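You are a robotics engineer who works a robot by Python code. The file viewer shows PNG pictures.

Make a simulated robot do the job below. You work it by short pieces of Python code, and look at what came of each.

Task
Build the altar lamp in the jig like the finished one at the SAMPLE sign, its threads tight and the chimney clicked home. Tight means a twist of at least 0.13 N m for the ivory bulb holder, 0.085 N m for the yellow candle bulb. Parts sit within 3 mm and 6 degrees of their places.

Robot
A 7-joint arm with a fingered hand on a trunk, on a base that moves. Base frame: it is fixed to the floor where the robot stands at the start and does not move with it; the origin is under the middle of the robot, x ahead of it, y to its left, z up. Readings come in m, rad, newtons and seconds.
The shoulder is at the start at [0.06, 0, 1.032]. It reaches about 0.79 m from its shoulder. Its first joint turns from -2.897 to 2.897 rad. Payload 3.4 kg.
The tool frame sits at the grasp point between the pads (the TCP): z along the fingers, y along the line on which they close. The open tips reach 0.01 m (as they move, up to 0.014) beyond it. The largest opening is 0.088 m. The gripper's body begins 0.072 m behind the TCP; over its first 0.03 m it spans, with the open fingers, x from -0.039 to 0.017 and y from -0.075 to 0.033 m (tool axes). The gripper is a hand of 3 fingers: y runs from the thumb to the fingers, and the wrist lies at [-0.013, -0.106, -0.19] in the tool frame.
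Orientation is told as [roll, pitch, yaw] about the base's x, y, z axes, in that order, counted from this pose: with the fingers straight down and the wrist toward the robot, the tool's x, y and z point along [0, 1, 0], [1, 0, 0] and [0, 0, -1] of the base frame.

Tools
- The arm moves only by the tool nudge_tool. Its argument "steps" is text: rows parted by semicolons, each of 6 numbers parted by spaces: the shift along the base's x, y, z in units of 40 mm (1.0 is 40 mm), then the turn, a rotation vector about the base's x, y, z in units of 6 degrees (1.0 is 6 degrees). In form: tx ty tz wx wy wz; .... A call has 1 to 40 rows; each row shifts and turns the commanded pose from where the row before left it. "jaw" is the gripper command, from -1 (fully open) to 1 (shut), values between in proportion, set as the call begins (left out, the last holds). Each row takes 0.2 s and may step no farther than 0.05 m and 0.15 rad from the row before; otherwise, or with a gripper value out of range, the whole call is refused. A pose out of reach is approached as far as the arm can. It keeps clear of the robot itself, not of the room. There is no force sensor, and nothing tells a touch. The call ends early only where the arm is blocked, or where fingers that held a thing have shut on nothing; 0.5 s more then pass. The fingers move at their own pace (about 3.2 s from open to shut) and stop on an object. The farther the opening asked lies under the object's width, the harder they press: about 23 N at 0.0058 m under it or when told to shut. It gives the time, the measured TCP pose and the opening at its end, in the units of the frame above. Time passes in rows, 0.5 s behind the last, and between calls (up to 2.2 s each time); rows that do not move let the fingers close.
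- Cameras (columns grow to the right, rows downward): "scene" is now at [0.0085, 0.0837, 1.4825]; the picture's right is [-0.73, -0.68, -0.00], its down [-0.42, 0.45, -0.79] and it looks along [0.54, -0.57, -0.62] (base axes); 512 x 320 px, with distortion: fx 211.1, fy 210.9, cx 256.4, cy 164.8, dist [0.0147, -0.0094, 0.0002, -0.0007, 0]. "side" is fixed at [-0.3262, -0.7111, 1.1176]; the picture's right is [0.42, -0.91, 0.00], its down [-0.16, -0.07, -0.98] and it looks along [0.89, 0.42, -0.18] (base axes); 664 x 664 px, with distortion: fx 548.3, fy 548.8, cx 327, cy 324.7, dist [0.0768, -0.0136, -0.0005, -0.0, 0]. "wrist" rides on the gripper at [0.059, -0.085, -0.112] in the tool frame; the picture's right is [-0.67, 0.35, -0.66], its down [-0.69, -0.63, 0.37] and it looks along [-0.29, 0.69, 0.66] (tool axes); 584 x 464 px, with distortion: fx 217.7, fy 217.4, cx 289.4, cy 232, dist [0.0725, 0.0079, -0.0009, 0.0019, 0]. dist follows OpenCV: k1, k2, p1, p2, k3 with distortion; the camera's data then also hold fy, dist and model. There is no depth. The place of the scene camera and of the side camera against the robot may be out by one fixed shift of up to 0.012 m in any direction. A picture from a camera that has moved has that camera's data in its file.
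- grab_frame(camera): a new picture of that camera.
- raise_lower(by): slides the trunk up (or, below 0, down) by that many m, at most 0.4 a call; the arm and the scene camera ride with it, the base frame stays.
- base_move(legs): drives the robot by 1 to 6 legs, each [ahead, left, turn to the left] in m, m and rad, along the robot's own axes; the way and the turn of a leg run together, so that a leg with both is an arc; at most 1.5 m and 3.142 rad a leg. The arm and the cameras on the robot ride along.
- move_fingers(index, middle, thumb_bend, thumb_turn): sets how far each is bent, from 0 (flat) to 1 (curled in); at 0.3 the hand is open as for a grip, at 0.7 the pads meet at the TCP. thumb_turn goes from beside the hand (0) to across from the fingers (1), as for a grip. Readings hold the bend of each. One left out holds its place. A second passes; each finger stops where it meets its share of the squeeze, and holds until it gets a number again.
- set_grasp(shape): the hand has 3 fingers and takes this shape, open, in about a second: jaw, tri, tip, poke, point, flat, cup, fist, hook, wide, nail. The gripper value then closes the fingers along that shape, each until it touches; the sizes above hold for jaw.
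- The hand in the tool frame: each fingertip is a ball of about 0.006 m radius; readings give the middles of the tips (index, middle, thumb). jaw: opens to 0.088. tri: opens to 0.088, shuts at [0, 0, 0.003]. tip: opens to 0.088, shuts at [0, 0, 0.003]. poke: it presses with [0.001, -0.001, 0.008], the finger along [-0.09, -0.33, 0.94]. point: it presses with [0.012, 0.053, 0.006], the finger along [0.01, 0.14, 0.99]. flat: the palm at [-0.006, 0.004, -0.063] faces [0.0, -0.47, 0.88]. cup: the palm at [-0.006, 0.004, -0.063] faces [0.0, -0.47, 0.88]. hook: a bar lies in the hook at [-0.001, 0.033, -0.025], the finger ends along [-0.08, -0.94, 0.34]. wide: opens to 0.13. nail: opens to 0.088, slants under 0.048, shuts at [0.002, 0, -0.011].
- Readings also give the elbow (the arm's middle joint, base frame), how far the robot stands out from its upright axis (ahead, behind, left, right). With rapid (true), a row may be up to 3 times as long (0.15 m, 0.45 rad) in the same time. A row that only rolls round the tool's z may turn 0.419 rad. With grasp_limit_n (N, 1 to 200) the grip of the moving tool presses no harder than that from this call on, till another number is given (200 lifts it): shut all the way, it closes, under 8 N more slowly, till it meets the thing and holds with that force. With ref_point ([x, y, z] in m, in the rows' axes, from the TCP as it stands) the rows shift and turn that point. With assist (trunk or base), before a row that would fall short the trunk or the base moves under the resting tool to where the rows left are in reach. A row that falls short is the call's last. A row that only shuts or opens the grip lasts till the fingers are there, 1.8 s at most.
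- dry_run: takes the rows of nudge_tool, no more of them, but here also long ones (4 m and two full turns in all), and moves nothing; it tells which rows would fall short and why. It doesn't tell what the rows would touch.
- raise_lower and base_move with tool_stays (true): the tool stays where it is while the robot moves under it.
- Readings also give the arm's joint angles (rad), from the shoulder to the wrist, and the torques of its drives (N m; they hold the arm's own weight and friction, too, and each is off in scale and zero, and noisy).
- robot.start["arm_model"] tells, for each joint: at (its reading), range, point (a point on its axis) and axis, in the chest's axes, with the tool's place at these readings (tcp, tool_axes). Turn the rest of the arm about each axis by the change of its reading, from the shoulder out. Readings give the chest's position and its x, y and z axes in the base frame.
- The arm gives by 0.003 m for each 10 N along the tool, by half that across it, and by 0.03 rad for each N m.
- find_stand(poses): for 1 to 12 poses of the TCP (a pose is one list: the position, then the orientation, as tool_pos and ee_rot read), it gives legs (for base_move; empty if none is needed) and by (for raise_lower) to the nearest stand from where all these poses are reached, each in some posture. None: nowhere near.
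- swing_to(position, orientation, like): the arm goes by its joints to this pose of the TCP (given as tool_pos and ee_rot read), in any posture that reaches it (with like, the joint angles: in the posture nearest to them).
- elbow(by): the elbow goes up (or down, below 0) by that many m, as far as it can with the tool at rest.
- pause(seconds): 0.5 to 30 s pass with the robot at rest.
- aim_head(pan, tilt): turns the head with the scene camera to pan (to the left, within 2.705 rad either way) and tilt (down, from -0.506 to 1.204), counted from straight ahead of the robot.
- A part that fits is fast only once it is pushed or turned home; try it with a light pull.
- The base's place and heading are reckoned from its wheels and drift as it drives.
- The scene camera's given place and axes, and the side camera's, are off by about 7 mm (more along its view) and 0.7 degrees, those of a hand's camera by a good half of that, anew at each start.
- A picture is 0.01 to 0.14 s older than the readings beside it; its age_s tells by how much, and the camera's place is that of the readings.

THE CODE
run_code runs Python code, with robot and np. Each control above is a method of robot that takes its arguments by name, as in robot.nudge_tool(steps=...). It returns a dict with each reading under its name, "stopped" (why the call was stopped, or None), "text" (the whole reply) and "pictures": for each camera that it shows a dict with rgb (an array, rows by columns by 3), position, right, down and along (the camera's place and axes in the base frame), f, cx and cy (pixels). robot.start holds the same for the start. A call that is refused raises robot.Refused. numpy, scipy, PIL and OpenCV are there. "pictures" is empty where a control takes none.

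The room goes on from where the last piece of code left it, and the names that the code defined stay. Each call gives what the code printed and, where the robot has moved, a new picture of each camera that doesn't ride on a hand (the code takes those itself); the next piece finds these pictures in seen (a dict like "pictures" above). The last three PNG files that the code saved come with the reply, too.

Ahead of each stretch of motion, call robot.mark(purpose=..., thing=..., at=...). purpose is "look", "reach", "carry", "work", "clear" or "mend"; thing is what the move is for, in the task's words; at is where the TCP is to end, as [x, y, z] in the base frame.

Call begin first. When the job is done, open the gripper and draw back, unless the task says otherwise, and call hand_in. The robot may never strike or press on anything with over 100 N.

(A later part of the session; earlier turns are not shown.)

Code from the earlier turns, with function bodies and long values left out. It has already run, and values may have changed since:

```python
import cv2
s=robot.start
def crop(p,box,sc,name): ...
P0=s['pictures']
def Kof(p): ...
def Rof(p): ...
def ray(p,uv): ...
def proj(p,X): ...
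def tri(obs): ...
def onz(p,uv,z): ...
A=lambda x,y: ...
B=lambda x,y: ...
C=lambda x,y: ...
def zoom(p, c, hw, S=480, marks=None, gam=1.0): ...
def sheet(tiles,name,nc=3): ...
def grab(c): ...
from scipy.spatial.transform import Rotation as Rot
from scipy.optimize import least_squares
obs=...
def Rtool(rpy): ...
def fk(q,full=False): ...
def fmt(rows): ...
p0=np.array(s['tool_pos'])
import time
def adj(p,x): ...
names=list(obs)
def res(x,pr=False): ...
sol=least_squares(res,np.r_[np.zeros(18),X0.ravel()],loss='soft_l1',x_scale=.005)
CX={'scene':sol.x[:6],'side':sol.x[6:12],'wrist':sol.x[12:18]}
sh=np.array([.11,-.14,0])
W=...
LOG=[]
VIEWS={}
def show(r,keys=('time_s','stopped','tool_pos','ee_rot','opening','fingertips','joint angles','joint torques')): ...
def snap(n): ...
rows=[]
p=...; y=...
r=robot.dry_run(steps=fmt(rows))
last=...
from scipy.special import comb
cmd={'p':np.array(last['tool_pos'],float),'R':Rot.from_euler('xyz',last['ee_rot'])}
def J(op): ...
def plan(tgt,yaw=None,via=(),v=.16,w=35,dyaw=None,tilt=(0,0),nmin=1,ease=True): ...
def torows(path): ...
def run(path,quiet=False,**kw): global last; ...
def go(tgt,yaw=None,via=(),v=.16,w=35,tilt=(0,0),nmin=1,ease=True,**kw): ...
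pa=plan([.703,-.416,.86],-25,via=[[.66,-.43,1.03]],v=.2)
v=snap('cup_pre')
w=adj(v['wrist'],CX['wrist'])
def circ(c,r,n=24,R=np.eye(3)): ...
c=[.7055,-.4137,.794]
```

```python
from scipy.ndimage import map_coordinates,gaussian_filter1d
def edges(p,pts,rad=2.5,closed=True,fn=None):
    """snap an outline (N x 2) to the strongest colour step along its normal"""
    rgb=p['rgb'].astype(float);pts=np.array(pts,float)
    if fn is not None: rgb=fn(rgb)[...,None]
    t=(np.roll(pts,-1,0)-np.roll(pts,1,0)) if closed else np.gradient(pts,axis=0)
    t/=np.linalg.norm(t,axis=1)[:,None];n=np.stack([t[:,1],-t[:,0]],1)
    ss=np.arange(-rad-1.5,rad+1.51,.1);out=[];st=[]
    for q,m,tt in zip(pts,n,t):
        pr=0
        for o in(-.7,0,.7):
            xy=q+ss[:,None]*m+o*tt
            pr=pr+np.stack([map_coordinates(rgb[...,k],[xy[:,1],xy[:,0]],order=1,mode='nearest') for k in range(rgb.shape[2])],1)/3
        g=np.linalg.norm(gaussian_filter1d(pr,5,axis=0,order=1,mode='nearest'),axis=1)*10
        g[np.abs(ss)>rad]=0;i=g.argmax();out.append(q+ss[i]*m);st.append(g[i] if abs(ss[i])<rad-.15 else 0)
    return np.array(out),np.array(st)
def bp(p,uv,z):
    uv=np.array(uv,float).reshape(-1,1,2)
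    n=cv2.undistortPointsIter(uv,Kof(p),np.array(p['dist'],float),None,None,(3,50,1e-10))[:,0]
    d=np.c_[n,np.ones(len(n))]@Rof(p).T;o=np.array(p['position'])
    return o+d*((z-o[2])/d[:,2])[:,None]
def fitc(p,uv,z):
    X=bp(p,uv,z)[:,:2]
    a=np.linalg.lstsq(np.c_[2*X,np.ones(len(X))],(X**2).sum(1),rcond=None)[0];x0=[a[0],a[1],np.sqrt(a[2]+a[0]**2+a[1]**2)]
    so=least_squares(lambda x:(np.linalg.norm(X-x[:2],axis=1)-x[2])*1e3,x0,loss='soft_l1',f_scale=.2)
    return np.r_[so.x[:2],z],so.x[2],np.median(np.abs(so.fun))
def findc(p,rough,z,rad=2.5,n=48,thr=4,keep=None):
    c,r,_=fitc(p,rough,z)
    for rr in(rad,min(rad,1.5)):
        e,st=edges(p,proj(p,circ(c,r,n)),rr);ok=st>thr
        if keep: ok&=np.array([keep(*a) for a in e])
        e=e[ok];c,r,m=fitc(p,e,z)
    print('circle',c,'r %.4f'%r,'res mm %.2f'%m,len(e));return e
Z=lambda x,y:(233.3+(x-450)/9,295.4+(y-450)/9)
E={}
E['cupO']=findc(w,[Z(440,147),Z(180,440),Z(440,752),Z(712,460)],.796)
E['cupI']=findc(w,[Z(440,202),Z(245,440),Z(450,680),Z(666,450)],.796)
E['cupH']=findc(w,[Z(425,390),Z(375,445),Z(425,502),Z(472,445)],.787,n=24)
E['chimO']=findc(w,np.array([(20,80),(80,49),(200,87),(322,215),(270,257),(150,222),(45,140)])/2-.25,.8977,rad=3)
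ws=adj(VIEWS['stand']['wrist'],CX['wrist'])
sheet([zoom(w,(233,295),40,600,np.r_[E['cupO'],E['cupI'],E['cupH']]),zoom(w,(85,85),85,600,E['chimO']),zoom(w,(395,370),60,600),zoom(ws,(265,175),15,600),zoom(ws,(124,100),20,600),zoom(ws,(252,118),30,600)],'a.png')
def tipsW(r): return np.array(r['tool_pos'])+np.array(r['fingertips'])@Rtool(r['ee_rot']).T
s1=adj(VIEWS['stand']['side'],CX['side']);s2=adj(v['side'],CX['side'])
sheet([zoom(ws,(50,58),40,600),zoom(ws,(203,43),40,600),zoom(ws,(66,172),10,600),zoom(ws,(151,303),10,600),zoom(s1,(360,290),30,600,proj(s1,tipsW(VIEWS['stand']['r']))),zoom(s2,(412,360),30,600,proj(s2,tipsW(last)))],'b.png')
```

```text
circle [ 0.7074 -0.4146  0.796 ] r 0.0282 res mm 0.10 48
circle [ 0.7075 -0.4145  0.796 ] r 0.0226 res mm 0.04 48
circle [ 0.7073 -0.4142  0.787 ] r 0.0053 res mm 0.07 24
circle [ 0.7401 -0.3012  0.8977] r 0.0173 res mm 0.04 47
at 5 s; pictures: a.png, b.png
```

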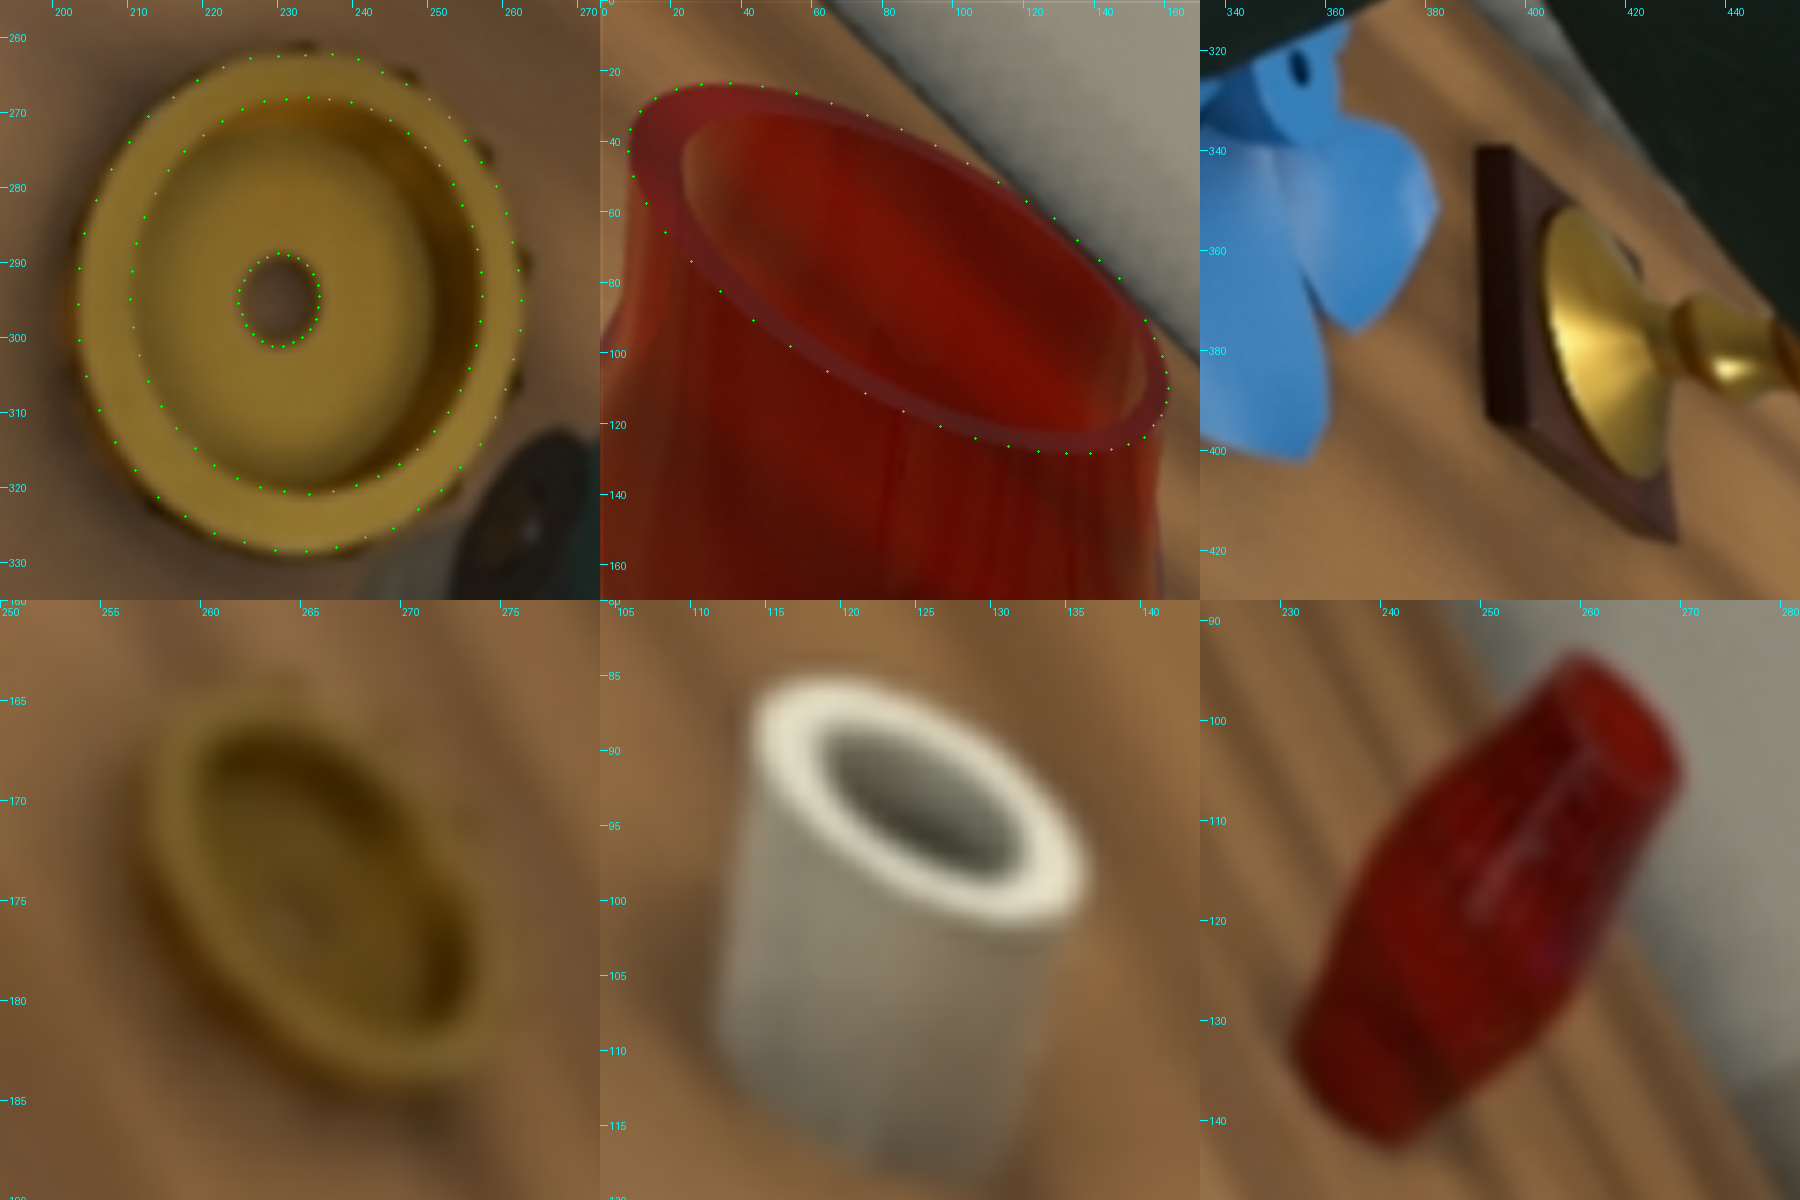

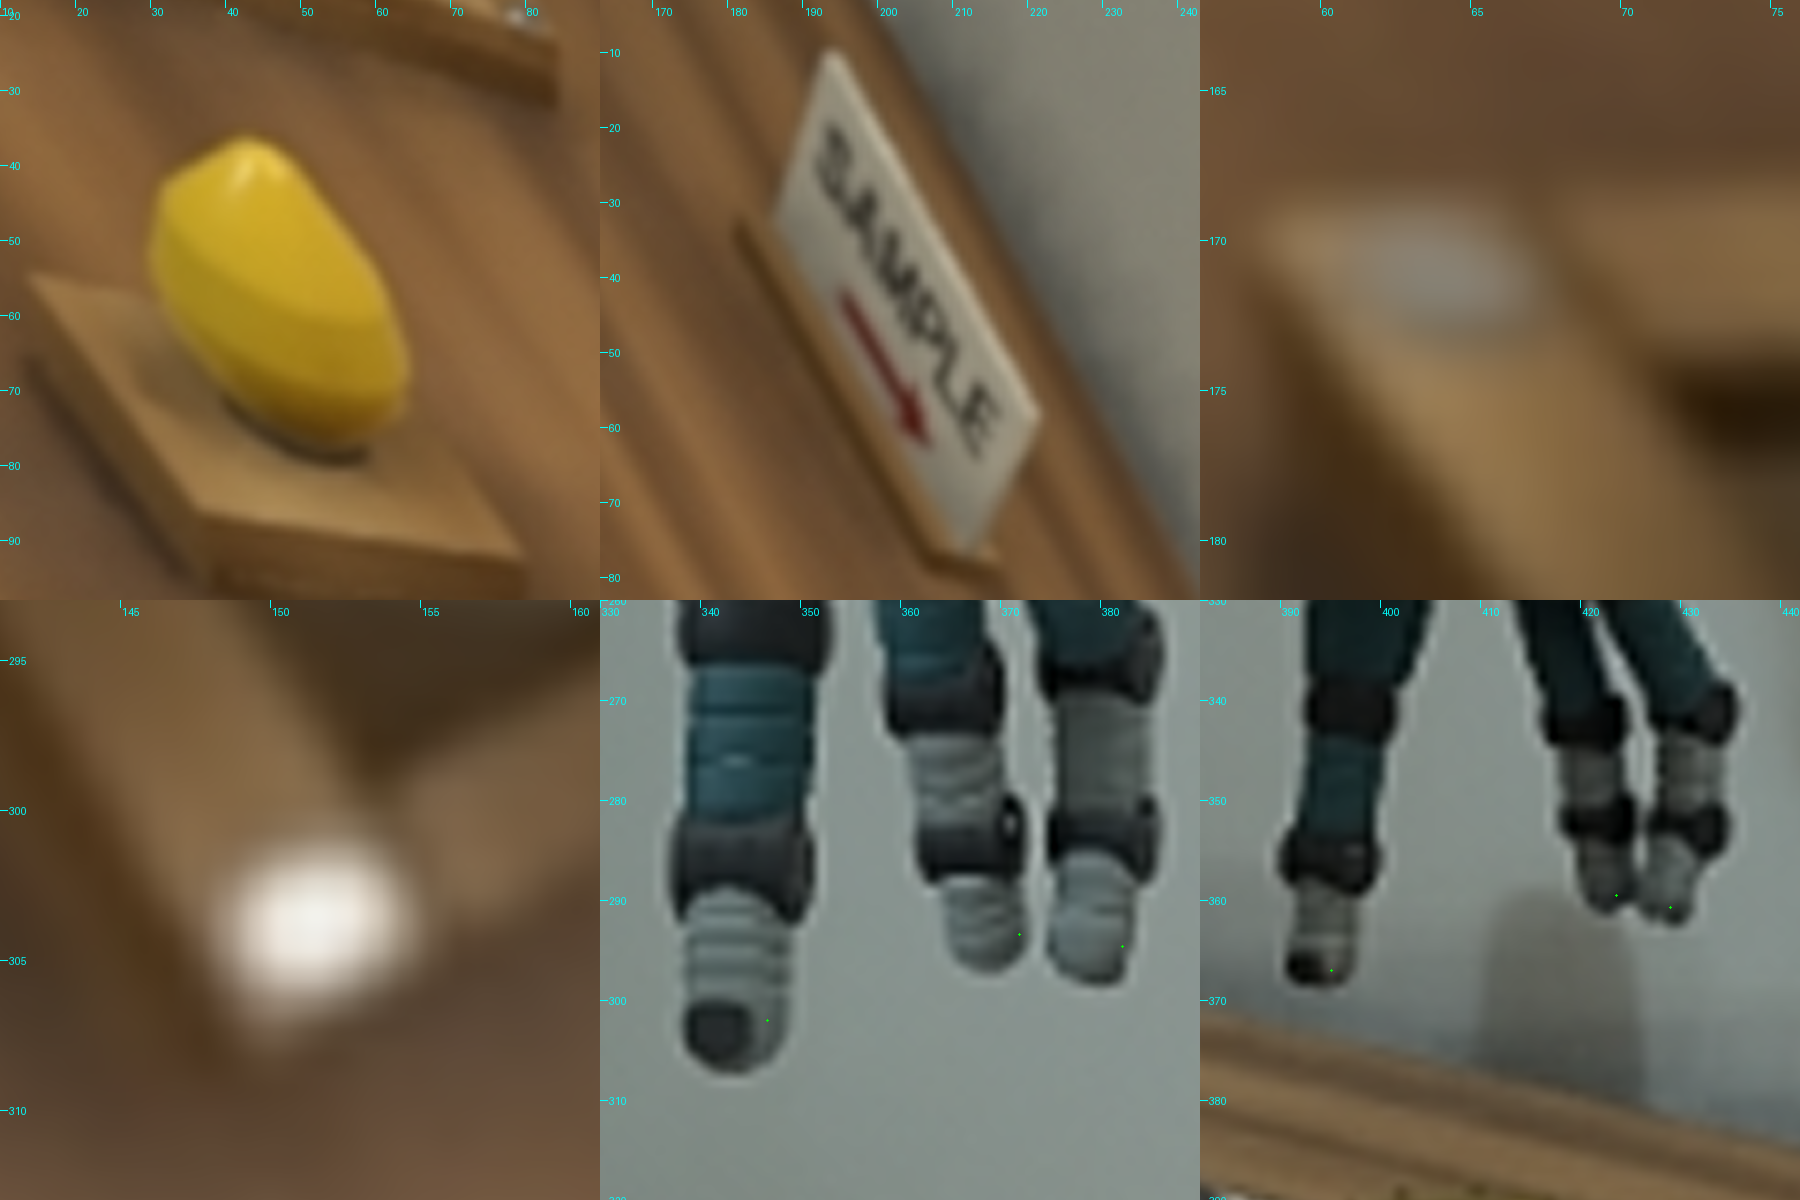

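```python
VIEWS['start']=dict(P0,r=s)
PO=[] # (view,cam,name,uv,sigma)
for n,o in obs.items():
    for c,uv in zip(('scene','side','wrist'),o):
        if uv: PO.append(('start',c,n,uv,1.2 if 'tray' in n else .8 if n in('stud top','bulb tip') else .4))
for n,uv,sg in [('cup',(266.4,174.2),.4),('holder top',(125.1,93.5),.3),('chim top',(264,101),.4),('jig c',(78.7,20.1),.4),('sign tl',(194,9.2),.5),('sign tr',(221.7,58),.5),('arrow',(207.4,63),.5),('fan a',(64.0,171.2),.3),('fan b',(151.6,303.6),.3),('bulb tip',(43.5,38),1.2)]: PO.append(('stand','wrist',n,uv,sg))
CO=[('cup_pre','wrist','cup','cupO',E['cupO']),('cup_pre','wrist','cup','cupI',E['cupI']),('cup_pre','wrist','chim top','chimO',E['chimO'])]
RAD={'cupO':.0282,'cupI':.0226,'chimO':.0173}
TO=[('start','side',0,(234,296.8),.6),('start','side',1,(244.8,298.6),.6),('start','side',2,(187.3,307.4),.6),
('stand','side',0,(368.7,293.0),.5),('stand','side',1,(378.8,294.2),.5),('stand','side',2,(343.5,302.2),.5),
('cup_pre','side',0,(422.6,358.7),.4),('cup_pre','side',1,(428.5,359.8),.4),('cup_pre','side',2,(394.2,365.7),.4),
('start','wrist',0,(299.6,227.8),.7),('start','wrist',1,(310.1,239.7),.7),('start','wrist',2,(247,353),1.5)]
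PTS=dict(zip(names,sol.x[18:].reshape(-1,3)))
def rv(v):
    a=np.sqrt(v@v);K=np.array([[0,-v[2],v[1]],[v[2],0,-v[0]],[-v[1],v[0],0]])
    return np.eye(3)+K+K@K/2 if a<1e-4 else np.eye(3)+np.sin(a)/a*K+(1-np.cos(a))/a**2*K@K
def und(p,uv): return cv2.undistortPointsIter(np.array(uv,float).reshape(-1,1,2),Kof(p),np.array(p['dist'],float),None,None,(3,50,1e-10))[:,0]
EQZ=[('jig a','jig b'),('jig c','jig b'),('fan a','fan b'),('sign tl','sign tr'),('tray fr','tray br'),('tray bl','tray br')];EQXY=[]
VN={};DR=np.zeros(3)
def BA(pr=True):
    global DR
    vs=sorted({o[0] for o in PO+CO+TO});pn=list(PTS);rn=list(RAD)
    x0=np.r_[CX['scene'],CX['side'],CX['wrist'],DR,np.concatenate([VN.get(a,np.zeros(6)) for a in vs]),np.concatenate([PTS[n] for n in pn]),[RAD[n] for n in rn]]
    iv={a:21+6*i for i,a in enumerate(vs)};b=21+6*len(vs);ip={n:b+3*i for i,n in enumerate(pn)};b+=3*len(pn);ir={n:b+i for i,n in enumerate(rn)}
    keys={(o[0],o[1]) for o in PO+CO+TO}
    pic=lambda a,c:VIEWS['start' if c=='side' else a][c]
    base={k:(np.array(pic(*k)['position'],float),Rof(pic(*k)),pic(*k)['f']) for k in keys}
    nP=[und(pic(o[0],o[1]),o[3])[0] for o in PO];nC=[und(pic(o[0],o[1]),o[4]) for o in CO];nT=[und(pic(o[0],o[1]),o[3])[0] for o in TO]
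    tw={a:tipsW(VIEWS[a]['r']) for a in vs};tp={a:np.array(VIEWS[a]['r']['tool_pos']) for a in vs}
    def f(x,out=False):
        T={}
        for a in vs:
            d=x[iv[a]:iv[a]+6];R=rv(d[3:]);t=d[:3]+tp[a]-R@tp[a]
            if a=='start': Rd=rv(np.array([0,0,x[20]]));R=Rd@R;t=Rd@t+[x[18],x[19],0]
            T[a]=(R,t)
        cam={}
        for k in keys:
            o,R,F=base[k];i={'scene':0,'side':6,'wrist':12}[k[1]];o=o+R@x[i:i+3];R=R@rv(x[i+3:i+6])
            if k[1]=='wrist': o=T[k[0]][0]@o+T[k[0]][1];R=T[k[0]][0]@R
            cam[k]=(o,R,F)
        r=[]
        for ob,n in zip(PO,nP):
            o,R,F=cam[ob[:2]];X=(x[ip[ob[2]]:ip[ob[2]]+3]-o)@R;r.append((X[:2]/X[2]-n)*F/ob[4])
            if out and np.abs(r[-1]).max()>1.8: print('  big',ob[:3],r[-1]*ob[4])
        for ob,n in zip(TO,nT):
            o,R,F=cam[ob[:2]];X=(T[ob[0]][0]@tw[ob[0]][ob[2]]+T[ob[0]][1]-o)@R;r.append((X[:2]/X[2]-n)*F/ob[4])
            if out and np.abs(r[-1]).max()>1.8: print('  bigT',ob[:3],r[-1]*ob[4])
        for ob,n in zip(CO,nC):
            o,R,F=cam[ob[:2]];c=x[ip[ob[2]]:ip[ob[2]]+3];d=np.c_[n,np.ones(len(n))]@R.T;k=(c[2]-o[2])/d[:,2]
            X=o+d*k[:,None];e=(np.linalg.norm(X-c,axis=1)-x[ir[ob[3]]])/k*F
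            r.append(e/(.3*np.sqrt(len(n)/10)))
            if out and np.sqrt((e**2).mean())>.4: print('  bigC',ob[:4],np.sqrt((e**2).mean()))
        for i,(a,b) in enumerate([(.007,.008),(.007,.008),(.003,.005)]): r+=[x[6*i:6*i+3]/a,x[6*i+3:6*i+6]/b]
        r.append(x[18:21]/[.004,.004,.008])
        for a in vs: r.append(x[iv[a]:iv[a]+6]/np.r_[[.0005]*3,[.002]*3])
        r.append(np.array([x[ip[a]+2]-x[ip[b]+2] for a,b in EQZ])/.0003)
        for a,b in EQXY: r.append((x[ip[a]:ip[a]+2]-x[ip[b]:ip[b]+2])/.0001)
        return np.concatenate(r)
    so=least_squares(f,x0,loss='soft_l1',f_scale=1.5,x_scale=.003,max_nfev=40);x=so.x;f(x,pr)
    sg=np.sqrt(np.diag(np.linalg.pinv(so.jac.T@so.jac)))
    CX.update(scene=x[:6],side=x[6:12],wrist=x[12:18]);DR=x[18:21]
    for a in vs: VN[a]=x[iv[a]:iv[a]+6]
    for n in pn: PTS[n]=x[ip[n]:ip[n]+3]
    for n in rn: RAD[n]=x[ir[n]]
    if pr:
        print('wrist',CX['wrist'],sg[12:18],'side',CX['side'],'drift',DR)
        for a in vs: print(' ',a,VN[a])
        for n in pn:
            if not any(k in n for k in('fan','tray','sign','arrow')): print(' ',n,PTS[n],sg[ip[n]:ip[n]+3])
        print({k:round(float(a),4) for k,a in RAD.items()})
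print(VIEWS['start']['side']['position'],VIEWS['cup_pre']['side']['position'])
t=time.time();BA();print(time.time()-t)
```

```text
[-0.3262 -0.7111  1.1176] [-0.3262 -0.7111  1.1176]
  big ('start', 'side', 'fan a') [1.1656 0.0222]
  big ('stand', 'wrist', 'cup') [0.7246 0.4724]
wrist [-0.0005 -0.0034 -0.0011 -0.0007 -0.0013 -0.0013] [0.0006 0.0006 0.0011 0.0022 0.0022 0.0029] side [ 0.0046 -0.0083  0.0074 -0.0013 -0.0009  0.0094] drift [ 0.0028 -0.0029  0.0024]
  cup_pre [ 0.0001 -0.      0.      0.0003  0.0006  0.0004]
  stand [-0.0002  0.0001 -0.     -0.0005 -0.0003  0.0002]
  start [ 0.     -0.     -0.      0.0003 -0.0005  0.0001]
  stud top [0.581  0.0016 0.8786] [0.0034 0.0025 0.0022]
  bulb tip [ 0.4858 -0.1273  0.8524] [0.0023 0.0019 0.0019]
  holder top [ 0.5396 -0.1773  0.8206] [0.0016 0.0014 0.0014]
  cup [ 0.7077 -0.4153  0.7926] [0.0008 0.0007 0.0009]
  chim top [ 0.7438 -0.2989  0.8953] [0.0016 0.001  0.0012]
  jig b [ 0.5309 -0.0215  0.7965] [0.0021 0.0019 0.0017]
  jig a [0.5577 0.0544 0.7966] [0.0023 0.0022 0.0017]
  jig c [ 0.605  -0.05    0.7965] [0.002  0.0018 0.0017]
  tab fl [0.5228 0.2124 0.7791] [0.0031 0.0032 0.0025]
{'cupO': 0.0289, 'cupI': 0.0231, 'chimO': 0.0181}
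0.9086158275604248
at 5 s; pictures: none, as the robot has not moved
```

```python
cmd['p']=cmd['p']+np.array([.0016,.0016,0.0002])
go([.7083,-.4139,.7935],-25,v=.08)
v=snap('cup_at');w=adj(v['wrist'],CX['wrist']);c=PTS['cup']
s2=adj(v['side'],CX['side'])
sheet([zoom(w,proj(w,c)[0]+[0,15],80,800,np.r_[proj(w,circ(c,RAD['cupO'])),proj(w,circ(c,RAD['cupI'])),proj(w,tipsW(last))],gam=.8),zoom(s2,(412,385),30,800,proj(s2,tipsW(last)))],'a.png')
```

```text
t 7.1 stop None pos [0.7085, -0.4148, 0.7958] yaw -25.0 err mm [ 0.2 -0.9  2.3] mrad [2. 4. 0.] open 0.0769 tq [0.41, -13.65, -2.33, -4.2, 0.19, -0.37, 0.02]
at 7 s; pictures: scene, side, a.png
```

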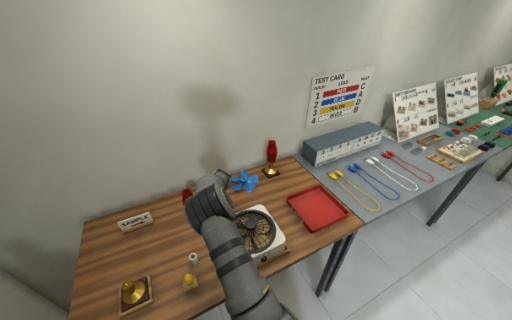

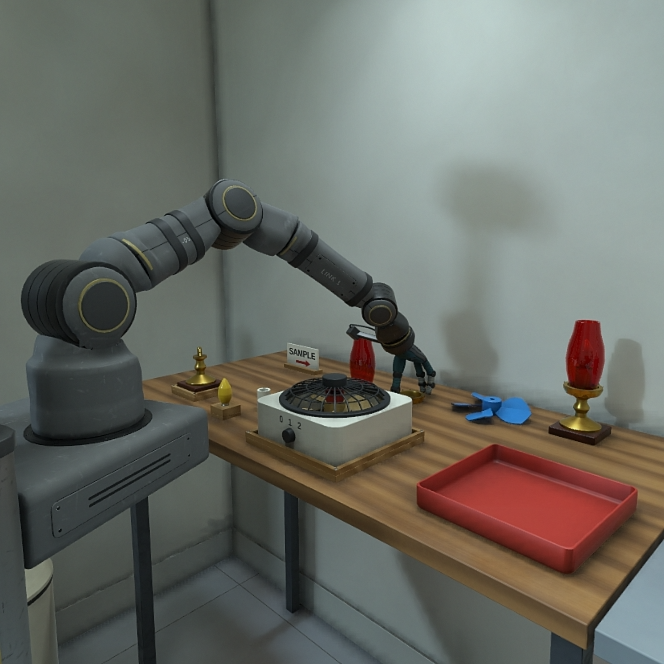

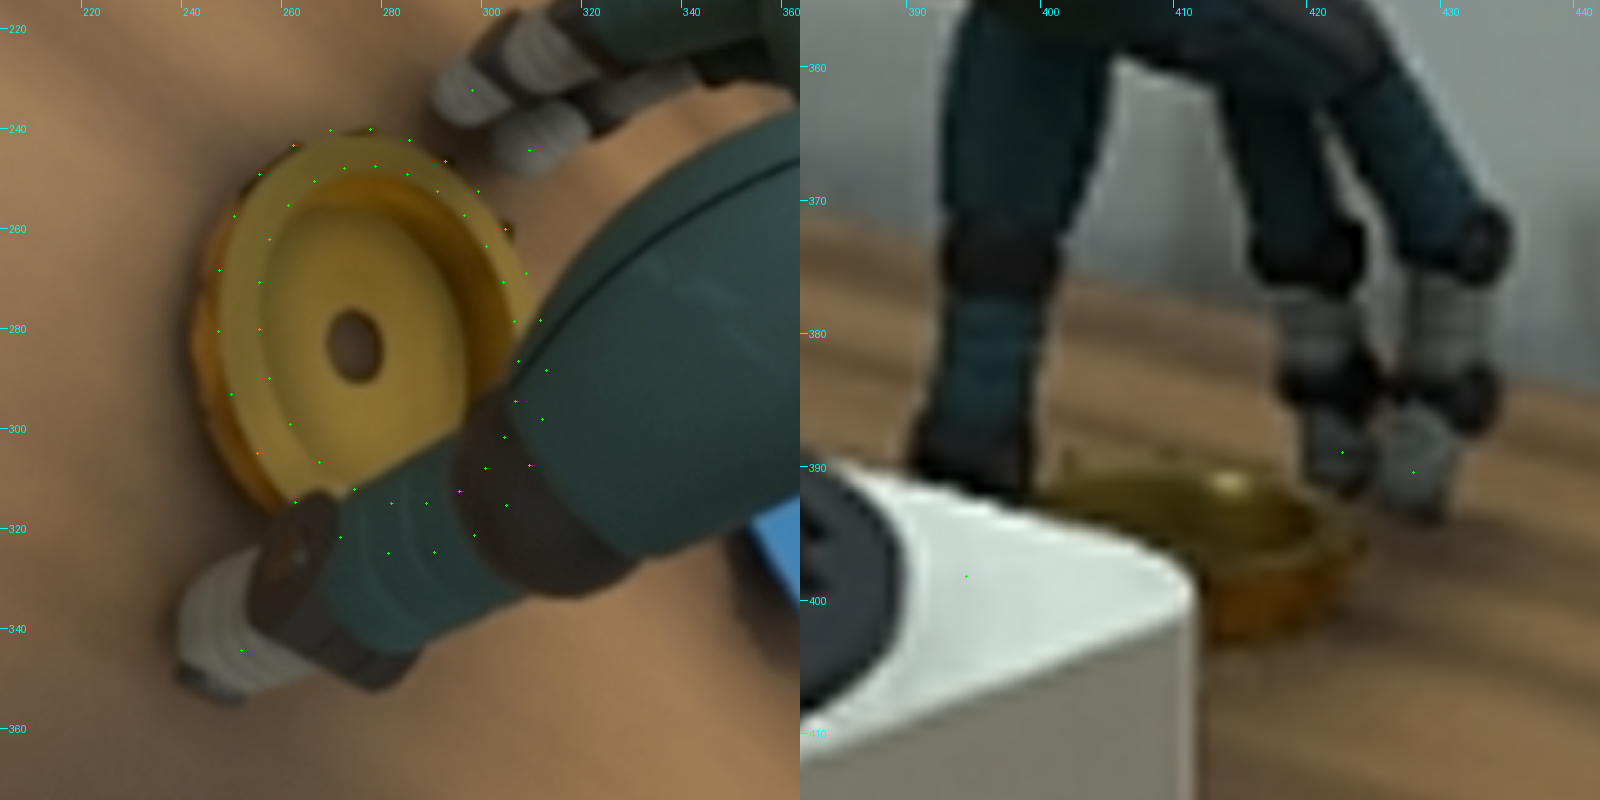

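```python
r=robot.grab_frame(camera='wrist');print(r['text'],r.keys())
for a in VIEWS:
    V=VIEWS[a];Rt=Rtool(V['r']['ee_rot']);print(a,(np.array(V['wrist']['position'])-V['r']['tool_pos'])@Rt,Rot.from_matrix(Rt.T@Rof(V['wrist'])).as_rotvec())
keep=lambda x,y:(y<309 and x<265) or (y<275)
eO=findc(w,proj(w,circ(c,.0285)),c[2],keep=keep);eI=findc(w,proj(w,circ(c,.023)),c[2],keep=keep,thr=2)
eH=findc(w,[(274,276),(269,283),(275.5,291),(280.5,284)],.783,n=24)
PTS['cupH']=np.r_[c[:2],.783];RAD['cupH']=.0054;EQXY.append(('cup','cupH'))
CO+=[('cup_at','wrist','cup','cupO',eO),('cup_at','wrist','cup','cupI',eI),('cup_at','wrist','cupH','cupH',eH),('cup_pre','wrist','cupH','cupH',E['cupH'])]
TO+=[('cup_at','side',0,(422.3,389.4),.5),('cup_at','side',1,(428.2,391.2),.5),('cup_at','wrist',0,(296.6,233.6),.6),('cup_at','wrist',1,(309.0,243.3),.6)]
BA()
```

```text
taken dict_keys(['stopped', 'text', 'taken', 'pictures'])
stand [ 0.0598 -0.0828 -0.112 ] [-0.7239  0.8191  2.2828]
cup_pre [ 0.059  -0.084  -0.1145] [-0.7246  0.8191  2.2825]
start [ 0.0583 -0.0849 -0.1118] [-0.7254  0.8188  2.2836]
cup_at [ 0.0591 -0.0843 -0.1097] [-0.725   0.818   2.2843]
circle [ 0.7069 -0.4153  0.7926] r 0.0286 res mm 0.12 27
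circle [ 0.707  -0.4152  0.7926] r 0.0229 res mm 0.07 28
circle [ 0.7067 -0.415   0.783 ] r 0.0053 res mm 0.02 24
  big ('start', 'side', 'fan a') [ 1.0662 -0.0381]
  bigT ('cup_pre', 'side', 2) [-0.2659  0.8115]
  bigT ('start', 'wrist', 2) [ 0.9292 -3.1105]
  bigT ('cup_at', 'wrist', 0) [ 1.1912 -1.141 ]
  bigT ('cup_at', 'wrist', 1) [0.1054 1.1986]
  bigC ('cup_at', 'wrist', 'cup', 'cupO') 0.4019036151467779
wrist [-0.0003 -0.0037 -0.0021 -0.0018 -0.0006 -0.0025] [0.0005 0.0006 0.001  0.0021 0.0019 0.0028] side [ 0.0047 -0.0081  0.0065 -0.001  -0.0011  0.0083] drift [ 0.0027 -0.0026  0.0023]
  cup_at [ 0.0003  0.0002  0.0001 -0.0009 -0.     -0.0001]
  cup_pre [-0.0002 -0.0002 -0.0001  0.0006  0.0009  0.0003]
  stand [-0.0002  0.0001  0.     -0.0005 -0.0003  0.0005]
  start [ 0.     -0.     -0.0001  0.0007 -0.0003  0.0001]
  stud top [0.5809 0.0018 0.8785] [0.0034 0.0024 0.0022]
  bulb tip [ 0.4856 -0.1271  0.8523] [0.0023 0.0019 0.0019]
  holder top [ 0.5394 -0.1773  0.8205] [0.0015 0.0013 0.0013]
  cup [ 0.7072 -0.4157  0.7927] [0.0007 0.0006 0.0008]
  chim top [ 0.7436 -0.2987  0.8956] [0.0015 0.0009 0.0012]
  jig b [ 0.5307 -0.0214  0.7963] [0.002  0.0018 0.0016]
  jig a [0.5575 0.0546 0.7963] [0.0022 0.0021 0.0016]
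  jig c [ 0.6048 -0.0499  0.7962] [0.0019 0.0017 0.0016]
  tab fl [0.5226 0.2127 0.7786] [0.003  0.0031 0.0024]
  cupH [ 0.7072 -0.4157  0.7825] [0.0007 0.0006 0.0008]
{'cupO': 0.029, 'cupI': 0.0232, 'chimO': 0.0182, 'cupH': 0.0054}
at 7 s; pictures: none, as the robot has not moved
```

```python
CT=np.array([.059,-.085,-.112]);RCT=Rot.from_rotvec([-0.7247,0.8188,2.2833]).as_matrix()
VIEWS['stand']['cmd']=np.array([0.3231,-0.4578,1.0361])+[.0016,.0016,.0002]
VIEWS['cup_pre']['cmd']=np.array([.703,-.416,.86])+[.0016,.0016,.0002]
VIEWS['cup_at']['cmd']=cmd['p'].copy()
LOG[0][0]['p']=VIEWS['cup_pre']['cmd'].copy()
def fuse():
    global OFF
    d=[]
    for a,V in VIEWS.items():
        if 'raw' not in V:
            Rc=Rof(V['wrist'])@RCT.T;Rt=Rot.from_matrix([Rc,Rtool(V['r']['ee_rot'])]).mean().as_matrix()
            V['raw']=(np.array(V['r']['tool_pos']),np.array(V['wrist']['position'])-Rt@CT);V['Rt']=Rt;V['r']=dict(V['r']);V['wrist']=dict(V['wrist'])
        if 'cmd' in V and not V.get('contact'): d+=[V['raw'][0]-V['cmd'],V['raw'][1]-V['cmd']]
    OFF=np.mean(d,0)
    for a,V in VIEWS.items():
        p=(V['raw'][0]+V['raw'][1])/2
        if 'cmd' in V and not V.get('contact'): p=.4*p+.6*(V['cmd']+OFF)
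        V['p']=p;V['r']['tool_pos']=p;V['wrist']['position']=p+V['Rt']@CT
        V['wrist']['right'],V['wrist']['down'],V['wrist']['along']=(V['Rt']@RCT).T
_snap=snap
def snap(n,contact=False):
    d=_snap(n);d['cmd']=cmd['p'].copy();d['contact']=contact;fuse()
    print(n,'fused',d['p'],'tool-cmd',np.round((d['raw'][0]-d['cmd'])*1e3,1),'cam-cmd',np.round((d['raw'][1]-d['cmd'])*1e3,1),'OFF',np.round(OFF*1e3,1));return d
fuse();print(OFF,VIEWS['cup_at']['p']);BA()
V=VIEWS['cup_at'];print('cup in tool',(PTS['cup']-V['p']-VN['cup_at'][:3])@V['Rt'])
```

```text
[ 0.0002 -0.0007  0.0007] [ 0.7086 -0.4147  0.7944]
  big ('start', 'side', 'fan a') [1.1833 0.0011]
  bigT ('cup_at', 'wrist', 0) [-0.2143 -1.1488]
  bigT ('cup_at', 'wrist', 1) [-1.3019  1.1734]
  bigC ('cup_at', 'wrist', 'cup', 'cupO') 0.40431520695291623
wrist [-0.0005 -0.003  -0.0005 -0.001  -0.0005 -0.0025] [0.0005 0.0005 0.001  0.002  0.0019 0.0028] side [ 0.0043 -0.0088  0.008  -0.0016 -0.0003  0.0078] drift [ 0.0027 -0.003   0.001 ]
  cup_at [-0.0001  0.0001 -0.0002 -0.0003  0.0002 -0.    ]
  cup_pre [ 0.0001 -0.0001  0.0003 -0.      0.0004  0.0003]
  stand [-0.0002  0.0001 -0.0003  0.0002 -0.0001  0.0004]
  start [ 0.     -0.      0.0002 -0.0001 -0.0007  0.    ]
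  stud top [ 0.5792 -0.0006  0.879 ] [0.0033 0.0024 0.0022]
  bulb tip [ 0.4844 -0.129   0.8529] [0.0023 0.0019 0.0018]
  holder top [ 0.538  -0.179   0.8213] [0.0015 0.0013 0.0013]
  cup [ 0.7062 -0.4152  0.7933] [0.0007 0.0006 0.0008]
  chim top [ 0.7399 -0.3008  0.8963] [0.0015 0.0009 0.0011]
  jig b [ 0.5293 -0.0237  0.7971] [0.002  0.0018 0.0016]
  jig a [0.556  0.0519 0.7971] [0.0022 0.0021 0.0016]
  jig c [ 0.6033 -0.0521  0.7971] [0.0019 0.0017 0.0016]
  tab fl [0.5214 0.2096 0.7793] [0.003  0.0031 0.0024]
  cupH [ 0.7062 -0.4152  0.7833] [0.0007 0.0007 0.0008]
{'cupO': 0.0285, 'cupI': 0.0229, 'chimO': 0.0175, 'cupH': 0.0053}
cup in tool [-0.0015 -0.0018  0.0009]
at 7 s; pictures: none, as the robot has not moved
```

```python
def hold(n=1): return [(cmd['p'].copy(),cmd['yaw'],np.array(cmd['tilt'],float))]*n
pa=plan(cmd['p']+[-.001,.0004,-.0015]);run(pa+[pa[-1]]*4,jaw=1,grasp_limit_n=9);show(last)
v=snap('cup_grip');w=adj(v['wrist'],CX['wrist']);c=PTS['cup']
s2=adj(v['side'],CX['side'])
sheet([zoom(w,proj(w,c)[0]+[0,15],80,800,np.r_[proj(w,circ(c,RAD['cupO'])),proj(w,circ(c,RAD['cupI'])),proj(w,tipsW(v['r']))],gam=.8),zoom(s2,(412,385),30,800,proj(s2,tipsW(v['r'])))],'a.png')
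```

```text
t 8.7 stop None pos [0.7076, -0.4143, 0.7917] yaw -25.0 err mm [ 0.3 -0.8 -0.3] mrad [2. 4. 0.] open 0.0536 tq [-0.04, -13.36, -2.56, -4.34, 0.12, -0.25, 0.07]
{'time_s': 8.7, 'stopped': None, 'tool_pos': [0.7076, -0.4143, 0.7917], 'ee_rot': [0.0, 0.004, -0.436], 'opening': 0.0536, 'fingertips': [[0.0054, 0.0294, 0.0043], [-0.0089, 0.0313, 0.0027], [0.0002, -0.0361, 0.0035]], 'joint angles': [0.208, 1.019, -0.463, 1.297, 1.049, 0.375, -0.794], 'joint torques': [-0.04, -13.36, -2.56, -4.34, 0.12, -0.25, 0.07]}
cup_grip fused [ 0.7078 -0.4141  0.7926] tool-cmd [ 0.3 -0.8 -0.3] cam-cmd [ 1.3 -0.2  1.2] OFF [ 0.4 -0.6  0.7]
at 9 s; pictures: scene, side, a.png
```

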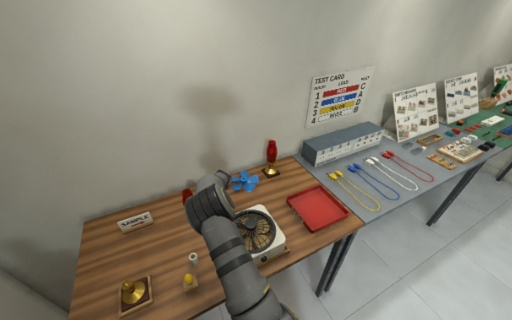

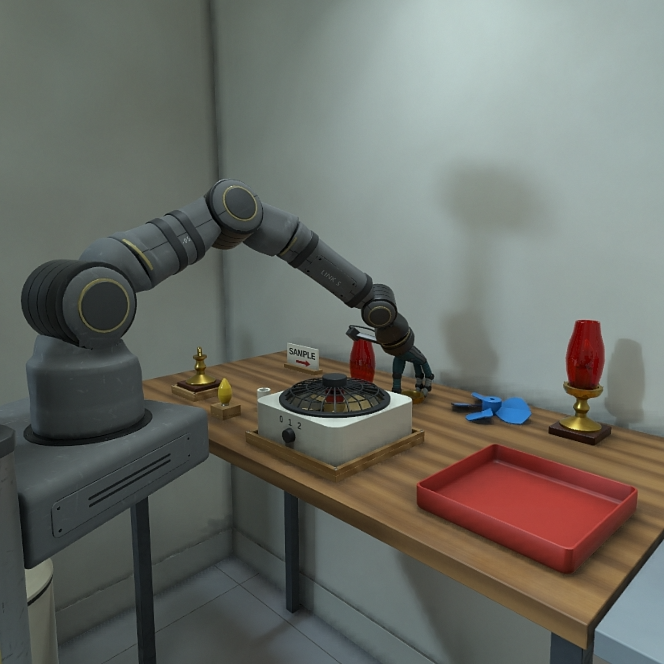

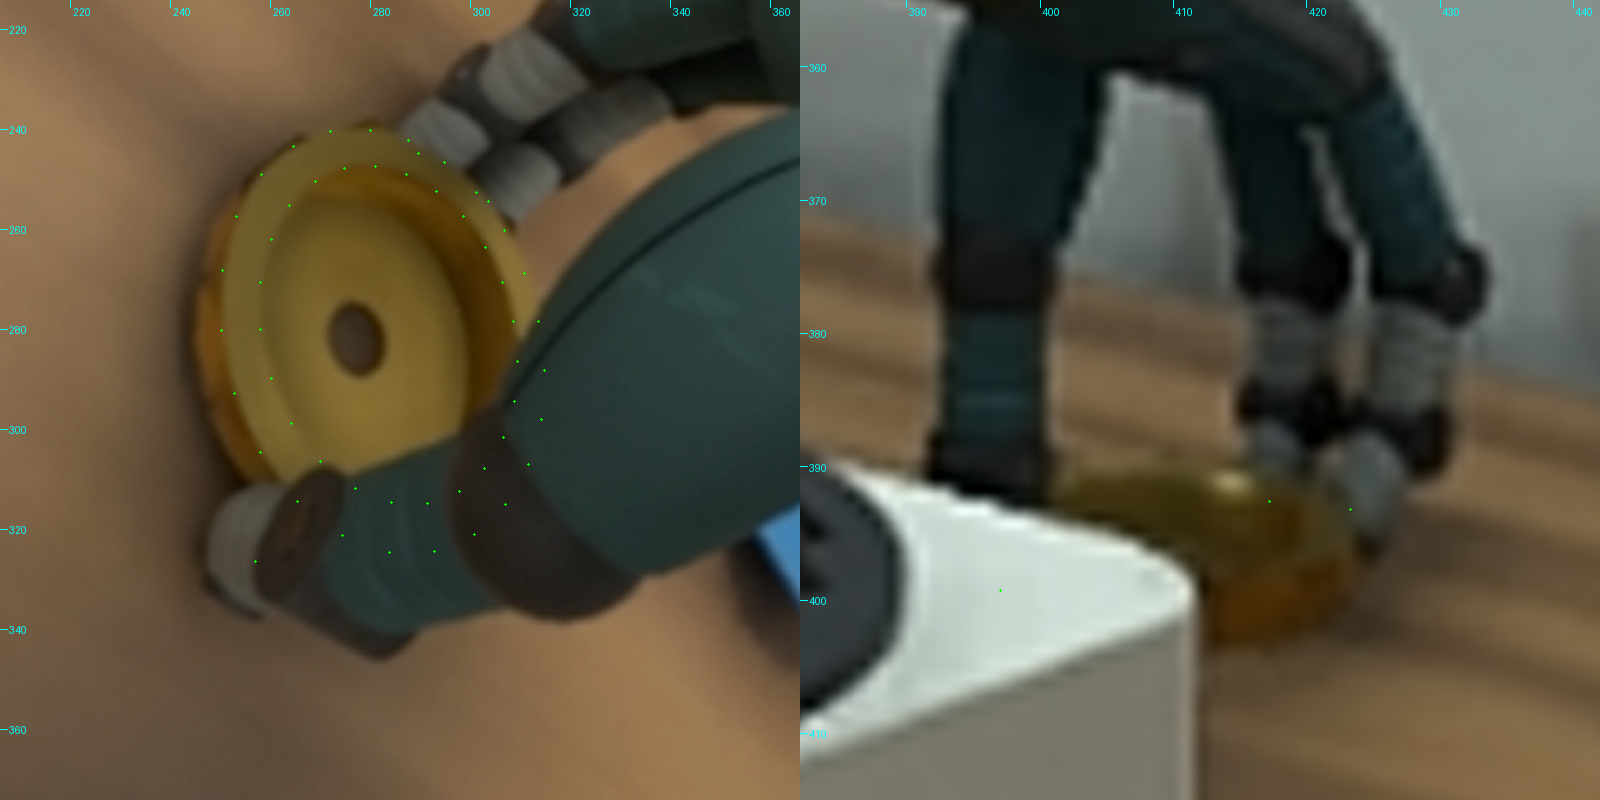

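```python
robot.mark(purpose='carry',thing='brass chimney cup',at=[.580,0.001,.874])
pa=plan([.592,-.055,.935],-12,via=[[.707,-.414,.97],[.70,-.41,1.0],[.63,-.2,.99]],v=.2)
print(robot.dry_run(steps=fmt(torows(pa)[0]))['text']);print(np.array([a[0] for a in pa]))
run(pa);show(last)
v=snap('cup_way');w=adj(v['wrist'],CX['wrist']);c=PTS['stud top']
crop(w,(0,0,584,464),2,'a.png')
s2=adj(v['side'],CX['side'])
sheet([zoom(w,proj(w,c)[0],25,800,proj(w,c),gam=.8),zoom(s2,proj(s2,v['p'])[0]+[-5,10],35,800,proj(s2,tipsW(v['r'])))],'b.png')
```

```text
every row is in reach
fingertips at the last pose, as now bent (base frame): [[0.621, -0.057, 0.932], [0.62, -0.071, 0.933], [0.556, -0.048, 0.933]]
[[ 0.7073 -0.4135  0.805 ]
 [ 0.707  -0.4134  0.831 ]
 [ 0.7061 -0.4119  0.8682]
 [ 0.7036 -0.4065  0.9048]
 [ 0.6979 -0.3924  0.9385]
 [ 0.6882 -0.3659  0.9622]
 [ 0.6766 -0.3326  0.9738]
 [ 0.6649 -0.2977  0.978 ]
 [ 0.6534 -0.2623  0.9779]
 [ 0.6422 -0.227   0.9752]
 [ 0.6313 -0.1918  0.9704]
 [ 0.6207 -0.1567  0.9639]
 [ 0.6105 -0.1219  0.9559]
 [ 0.6007 -0.0874  0.9461]
 [ 0.5947 -0.0652  0.9387]
 [ 0.592  -0.055   0.935 ]]
t 13.2 stop None pos [0.5919, -0.0555, 0.9346] yaw -12.0 err mm [-0.1 -0.5 -0.4] mrad [ 3.  4. -3.] open 0.0483 tq [0.2, -4.55, -2.43, -4.95, -0.03, -0.41, 0.01]
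{'time_s': 13.2, 'stopped': None, 'tool_pos': [0.5919, -0.0555, 0.9346], 'ee_rot': [0.002, 0.005, -0.212], 'opening': 0.0483, 'fingertips': [[0.0051, 0.0288, 0.0036], [-0.0086, 0.029, 0.0037], [0.0007, -0.0326, 0.0018]], 'joint angles': [-1.532, 0.372, -1.361, 2.126, 0.202, 0.353, 0.34], 'joint torques': [0.2, -4.55, -2.43, -4.95, -0.03, -0.41, 0.01]}
cup_way fused [ 0.592  -0.0553  0.9349] tool-cmd [-0.1 -0.5 -0.4] cam-cmd [-0.6  0.5 -1.2] OFF [ 0.2 -0.5  0.4]
at 13 s; pictures: scene, side, a.png, b.png
```

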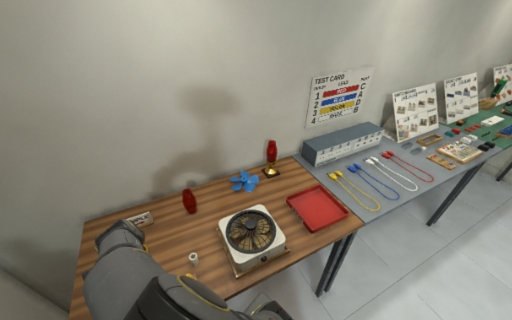

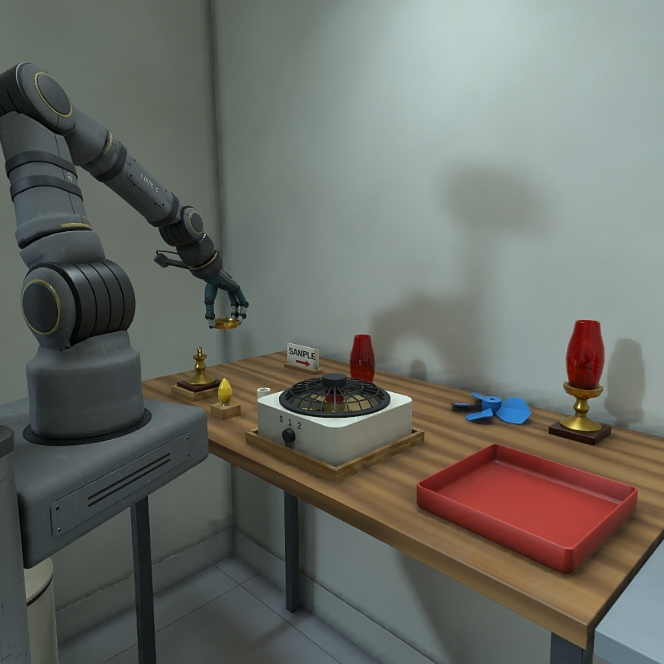

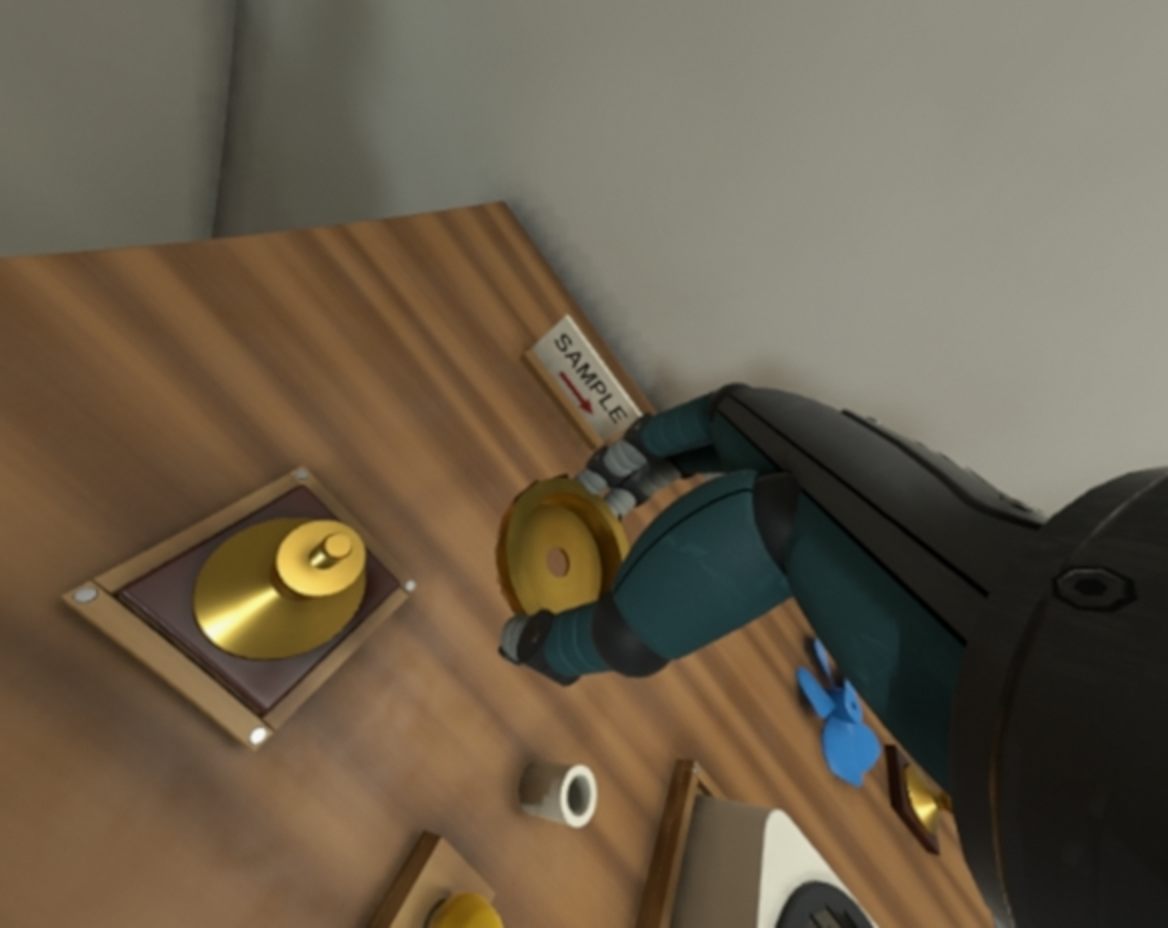

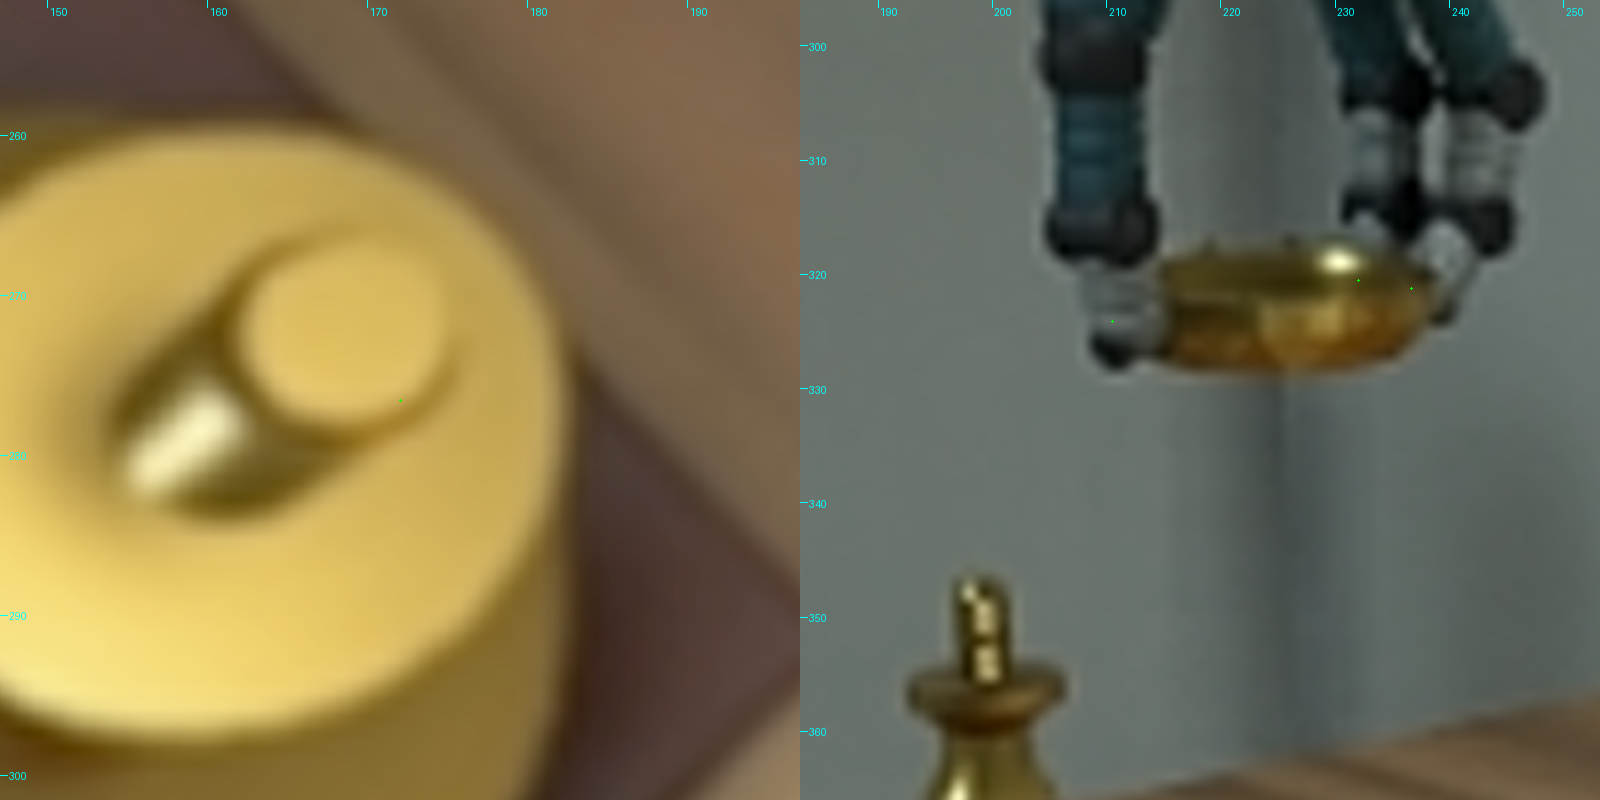

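```python
H=lambda l:np.array(l,float)/2-.25
eF=findc(w,H([(320,520),(276,562),(316,596),(365,555)]),.860)
eS=findc(w,[(169,266.3),(162.2,272.3),(168,278.3),(175.2,273)],.879,rad=1.5,n=24,thr=3)
eB=findc(w,H([(280,518),(194,600),(255,659),(330,637),(366,580)]),.802,keep=lambda x,y:x<145 or y>288)
eHo=findc(w,H([(581,765),(560,797),(576,828),(597,795)]),.821,n=24);eHi=findc(w,H([(580,775),(566,797),(577,817),(590,795)]),.821,n=24,rad=1.5)
scr={}
for n,uv in [('jig a',(85,594)),('jig b',(258,736)),('jig c',(410,586)),('jig d',(301,474))]:
    c0=bp(w,H([uv]),.797)[0];e=findc(w,proj(w,circ(c0,.003)),.797,n=16,rad=2,thr=2);scr[n]=proj(w,fitc(w,e,.797)[0])[0]
sheet([zoom(w,(125,300),95,900,np.r_[eF,eS,eB,list(scr.values())]),zoom(w,(282,280),50,900,gam=.7)],'a.png')
sheet([zoom(w,(280,397),25,600,np.r_[eHo,eHi]),zoom(w,(290,185),35,600),zoom(VIEWS['cup_way']['side'],(199,362),22,600)],'b.png')
```

```text
circle [0.5814 0.0026 0.86  ] r 0.0142 res mm 0.05 48
circle [0.5809 0.0027 0.879 ] r 0.0038 res mm 0.07 24
circle [0.5831 0.002  0.802 ] r 0.0316 res mm 0.10 35
circle [ 0.5381 -0.1768  0.821 ] r 0.0127 res mm 0.09 24
circle [ 0.5381 -0.1767  0.821 ] r 0.0082 res mm 0.08 24
circle [0.5575 0.0557 0.797 ] r 0.0025 res mm 0.23 12
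circle [ 0.5287 -0.0214  0.797 ] r 0.0024 res mm 0.07 16
circle [ 0.6051 -0.0497  0.797 ] r 0.0023 res mm 0.05 16
circle [0.634  0.0275 0.797 ] r 0.0029 res mm 0.28 16
at 13 s; pictures: a.png, b.png
```

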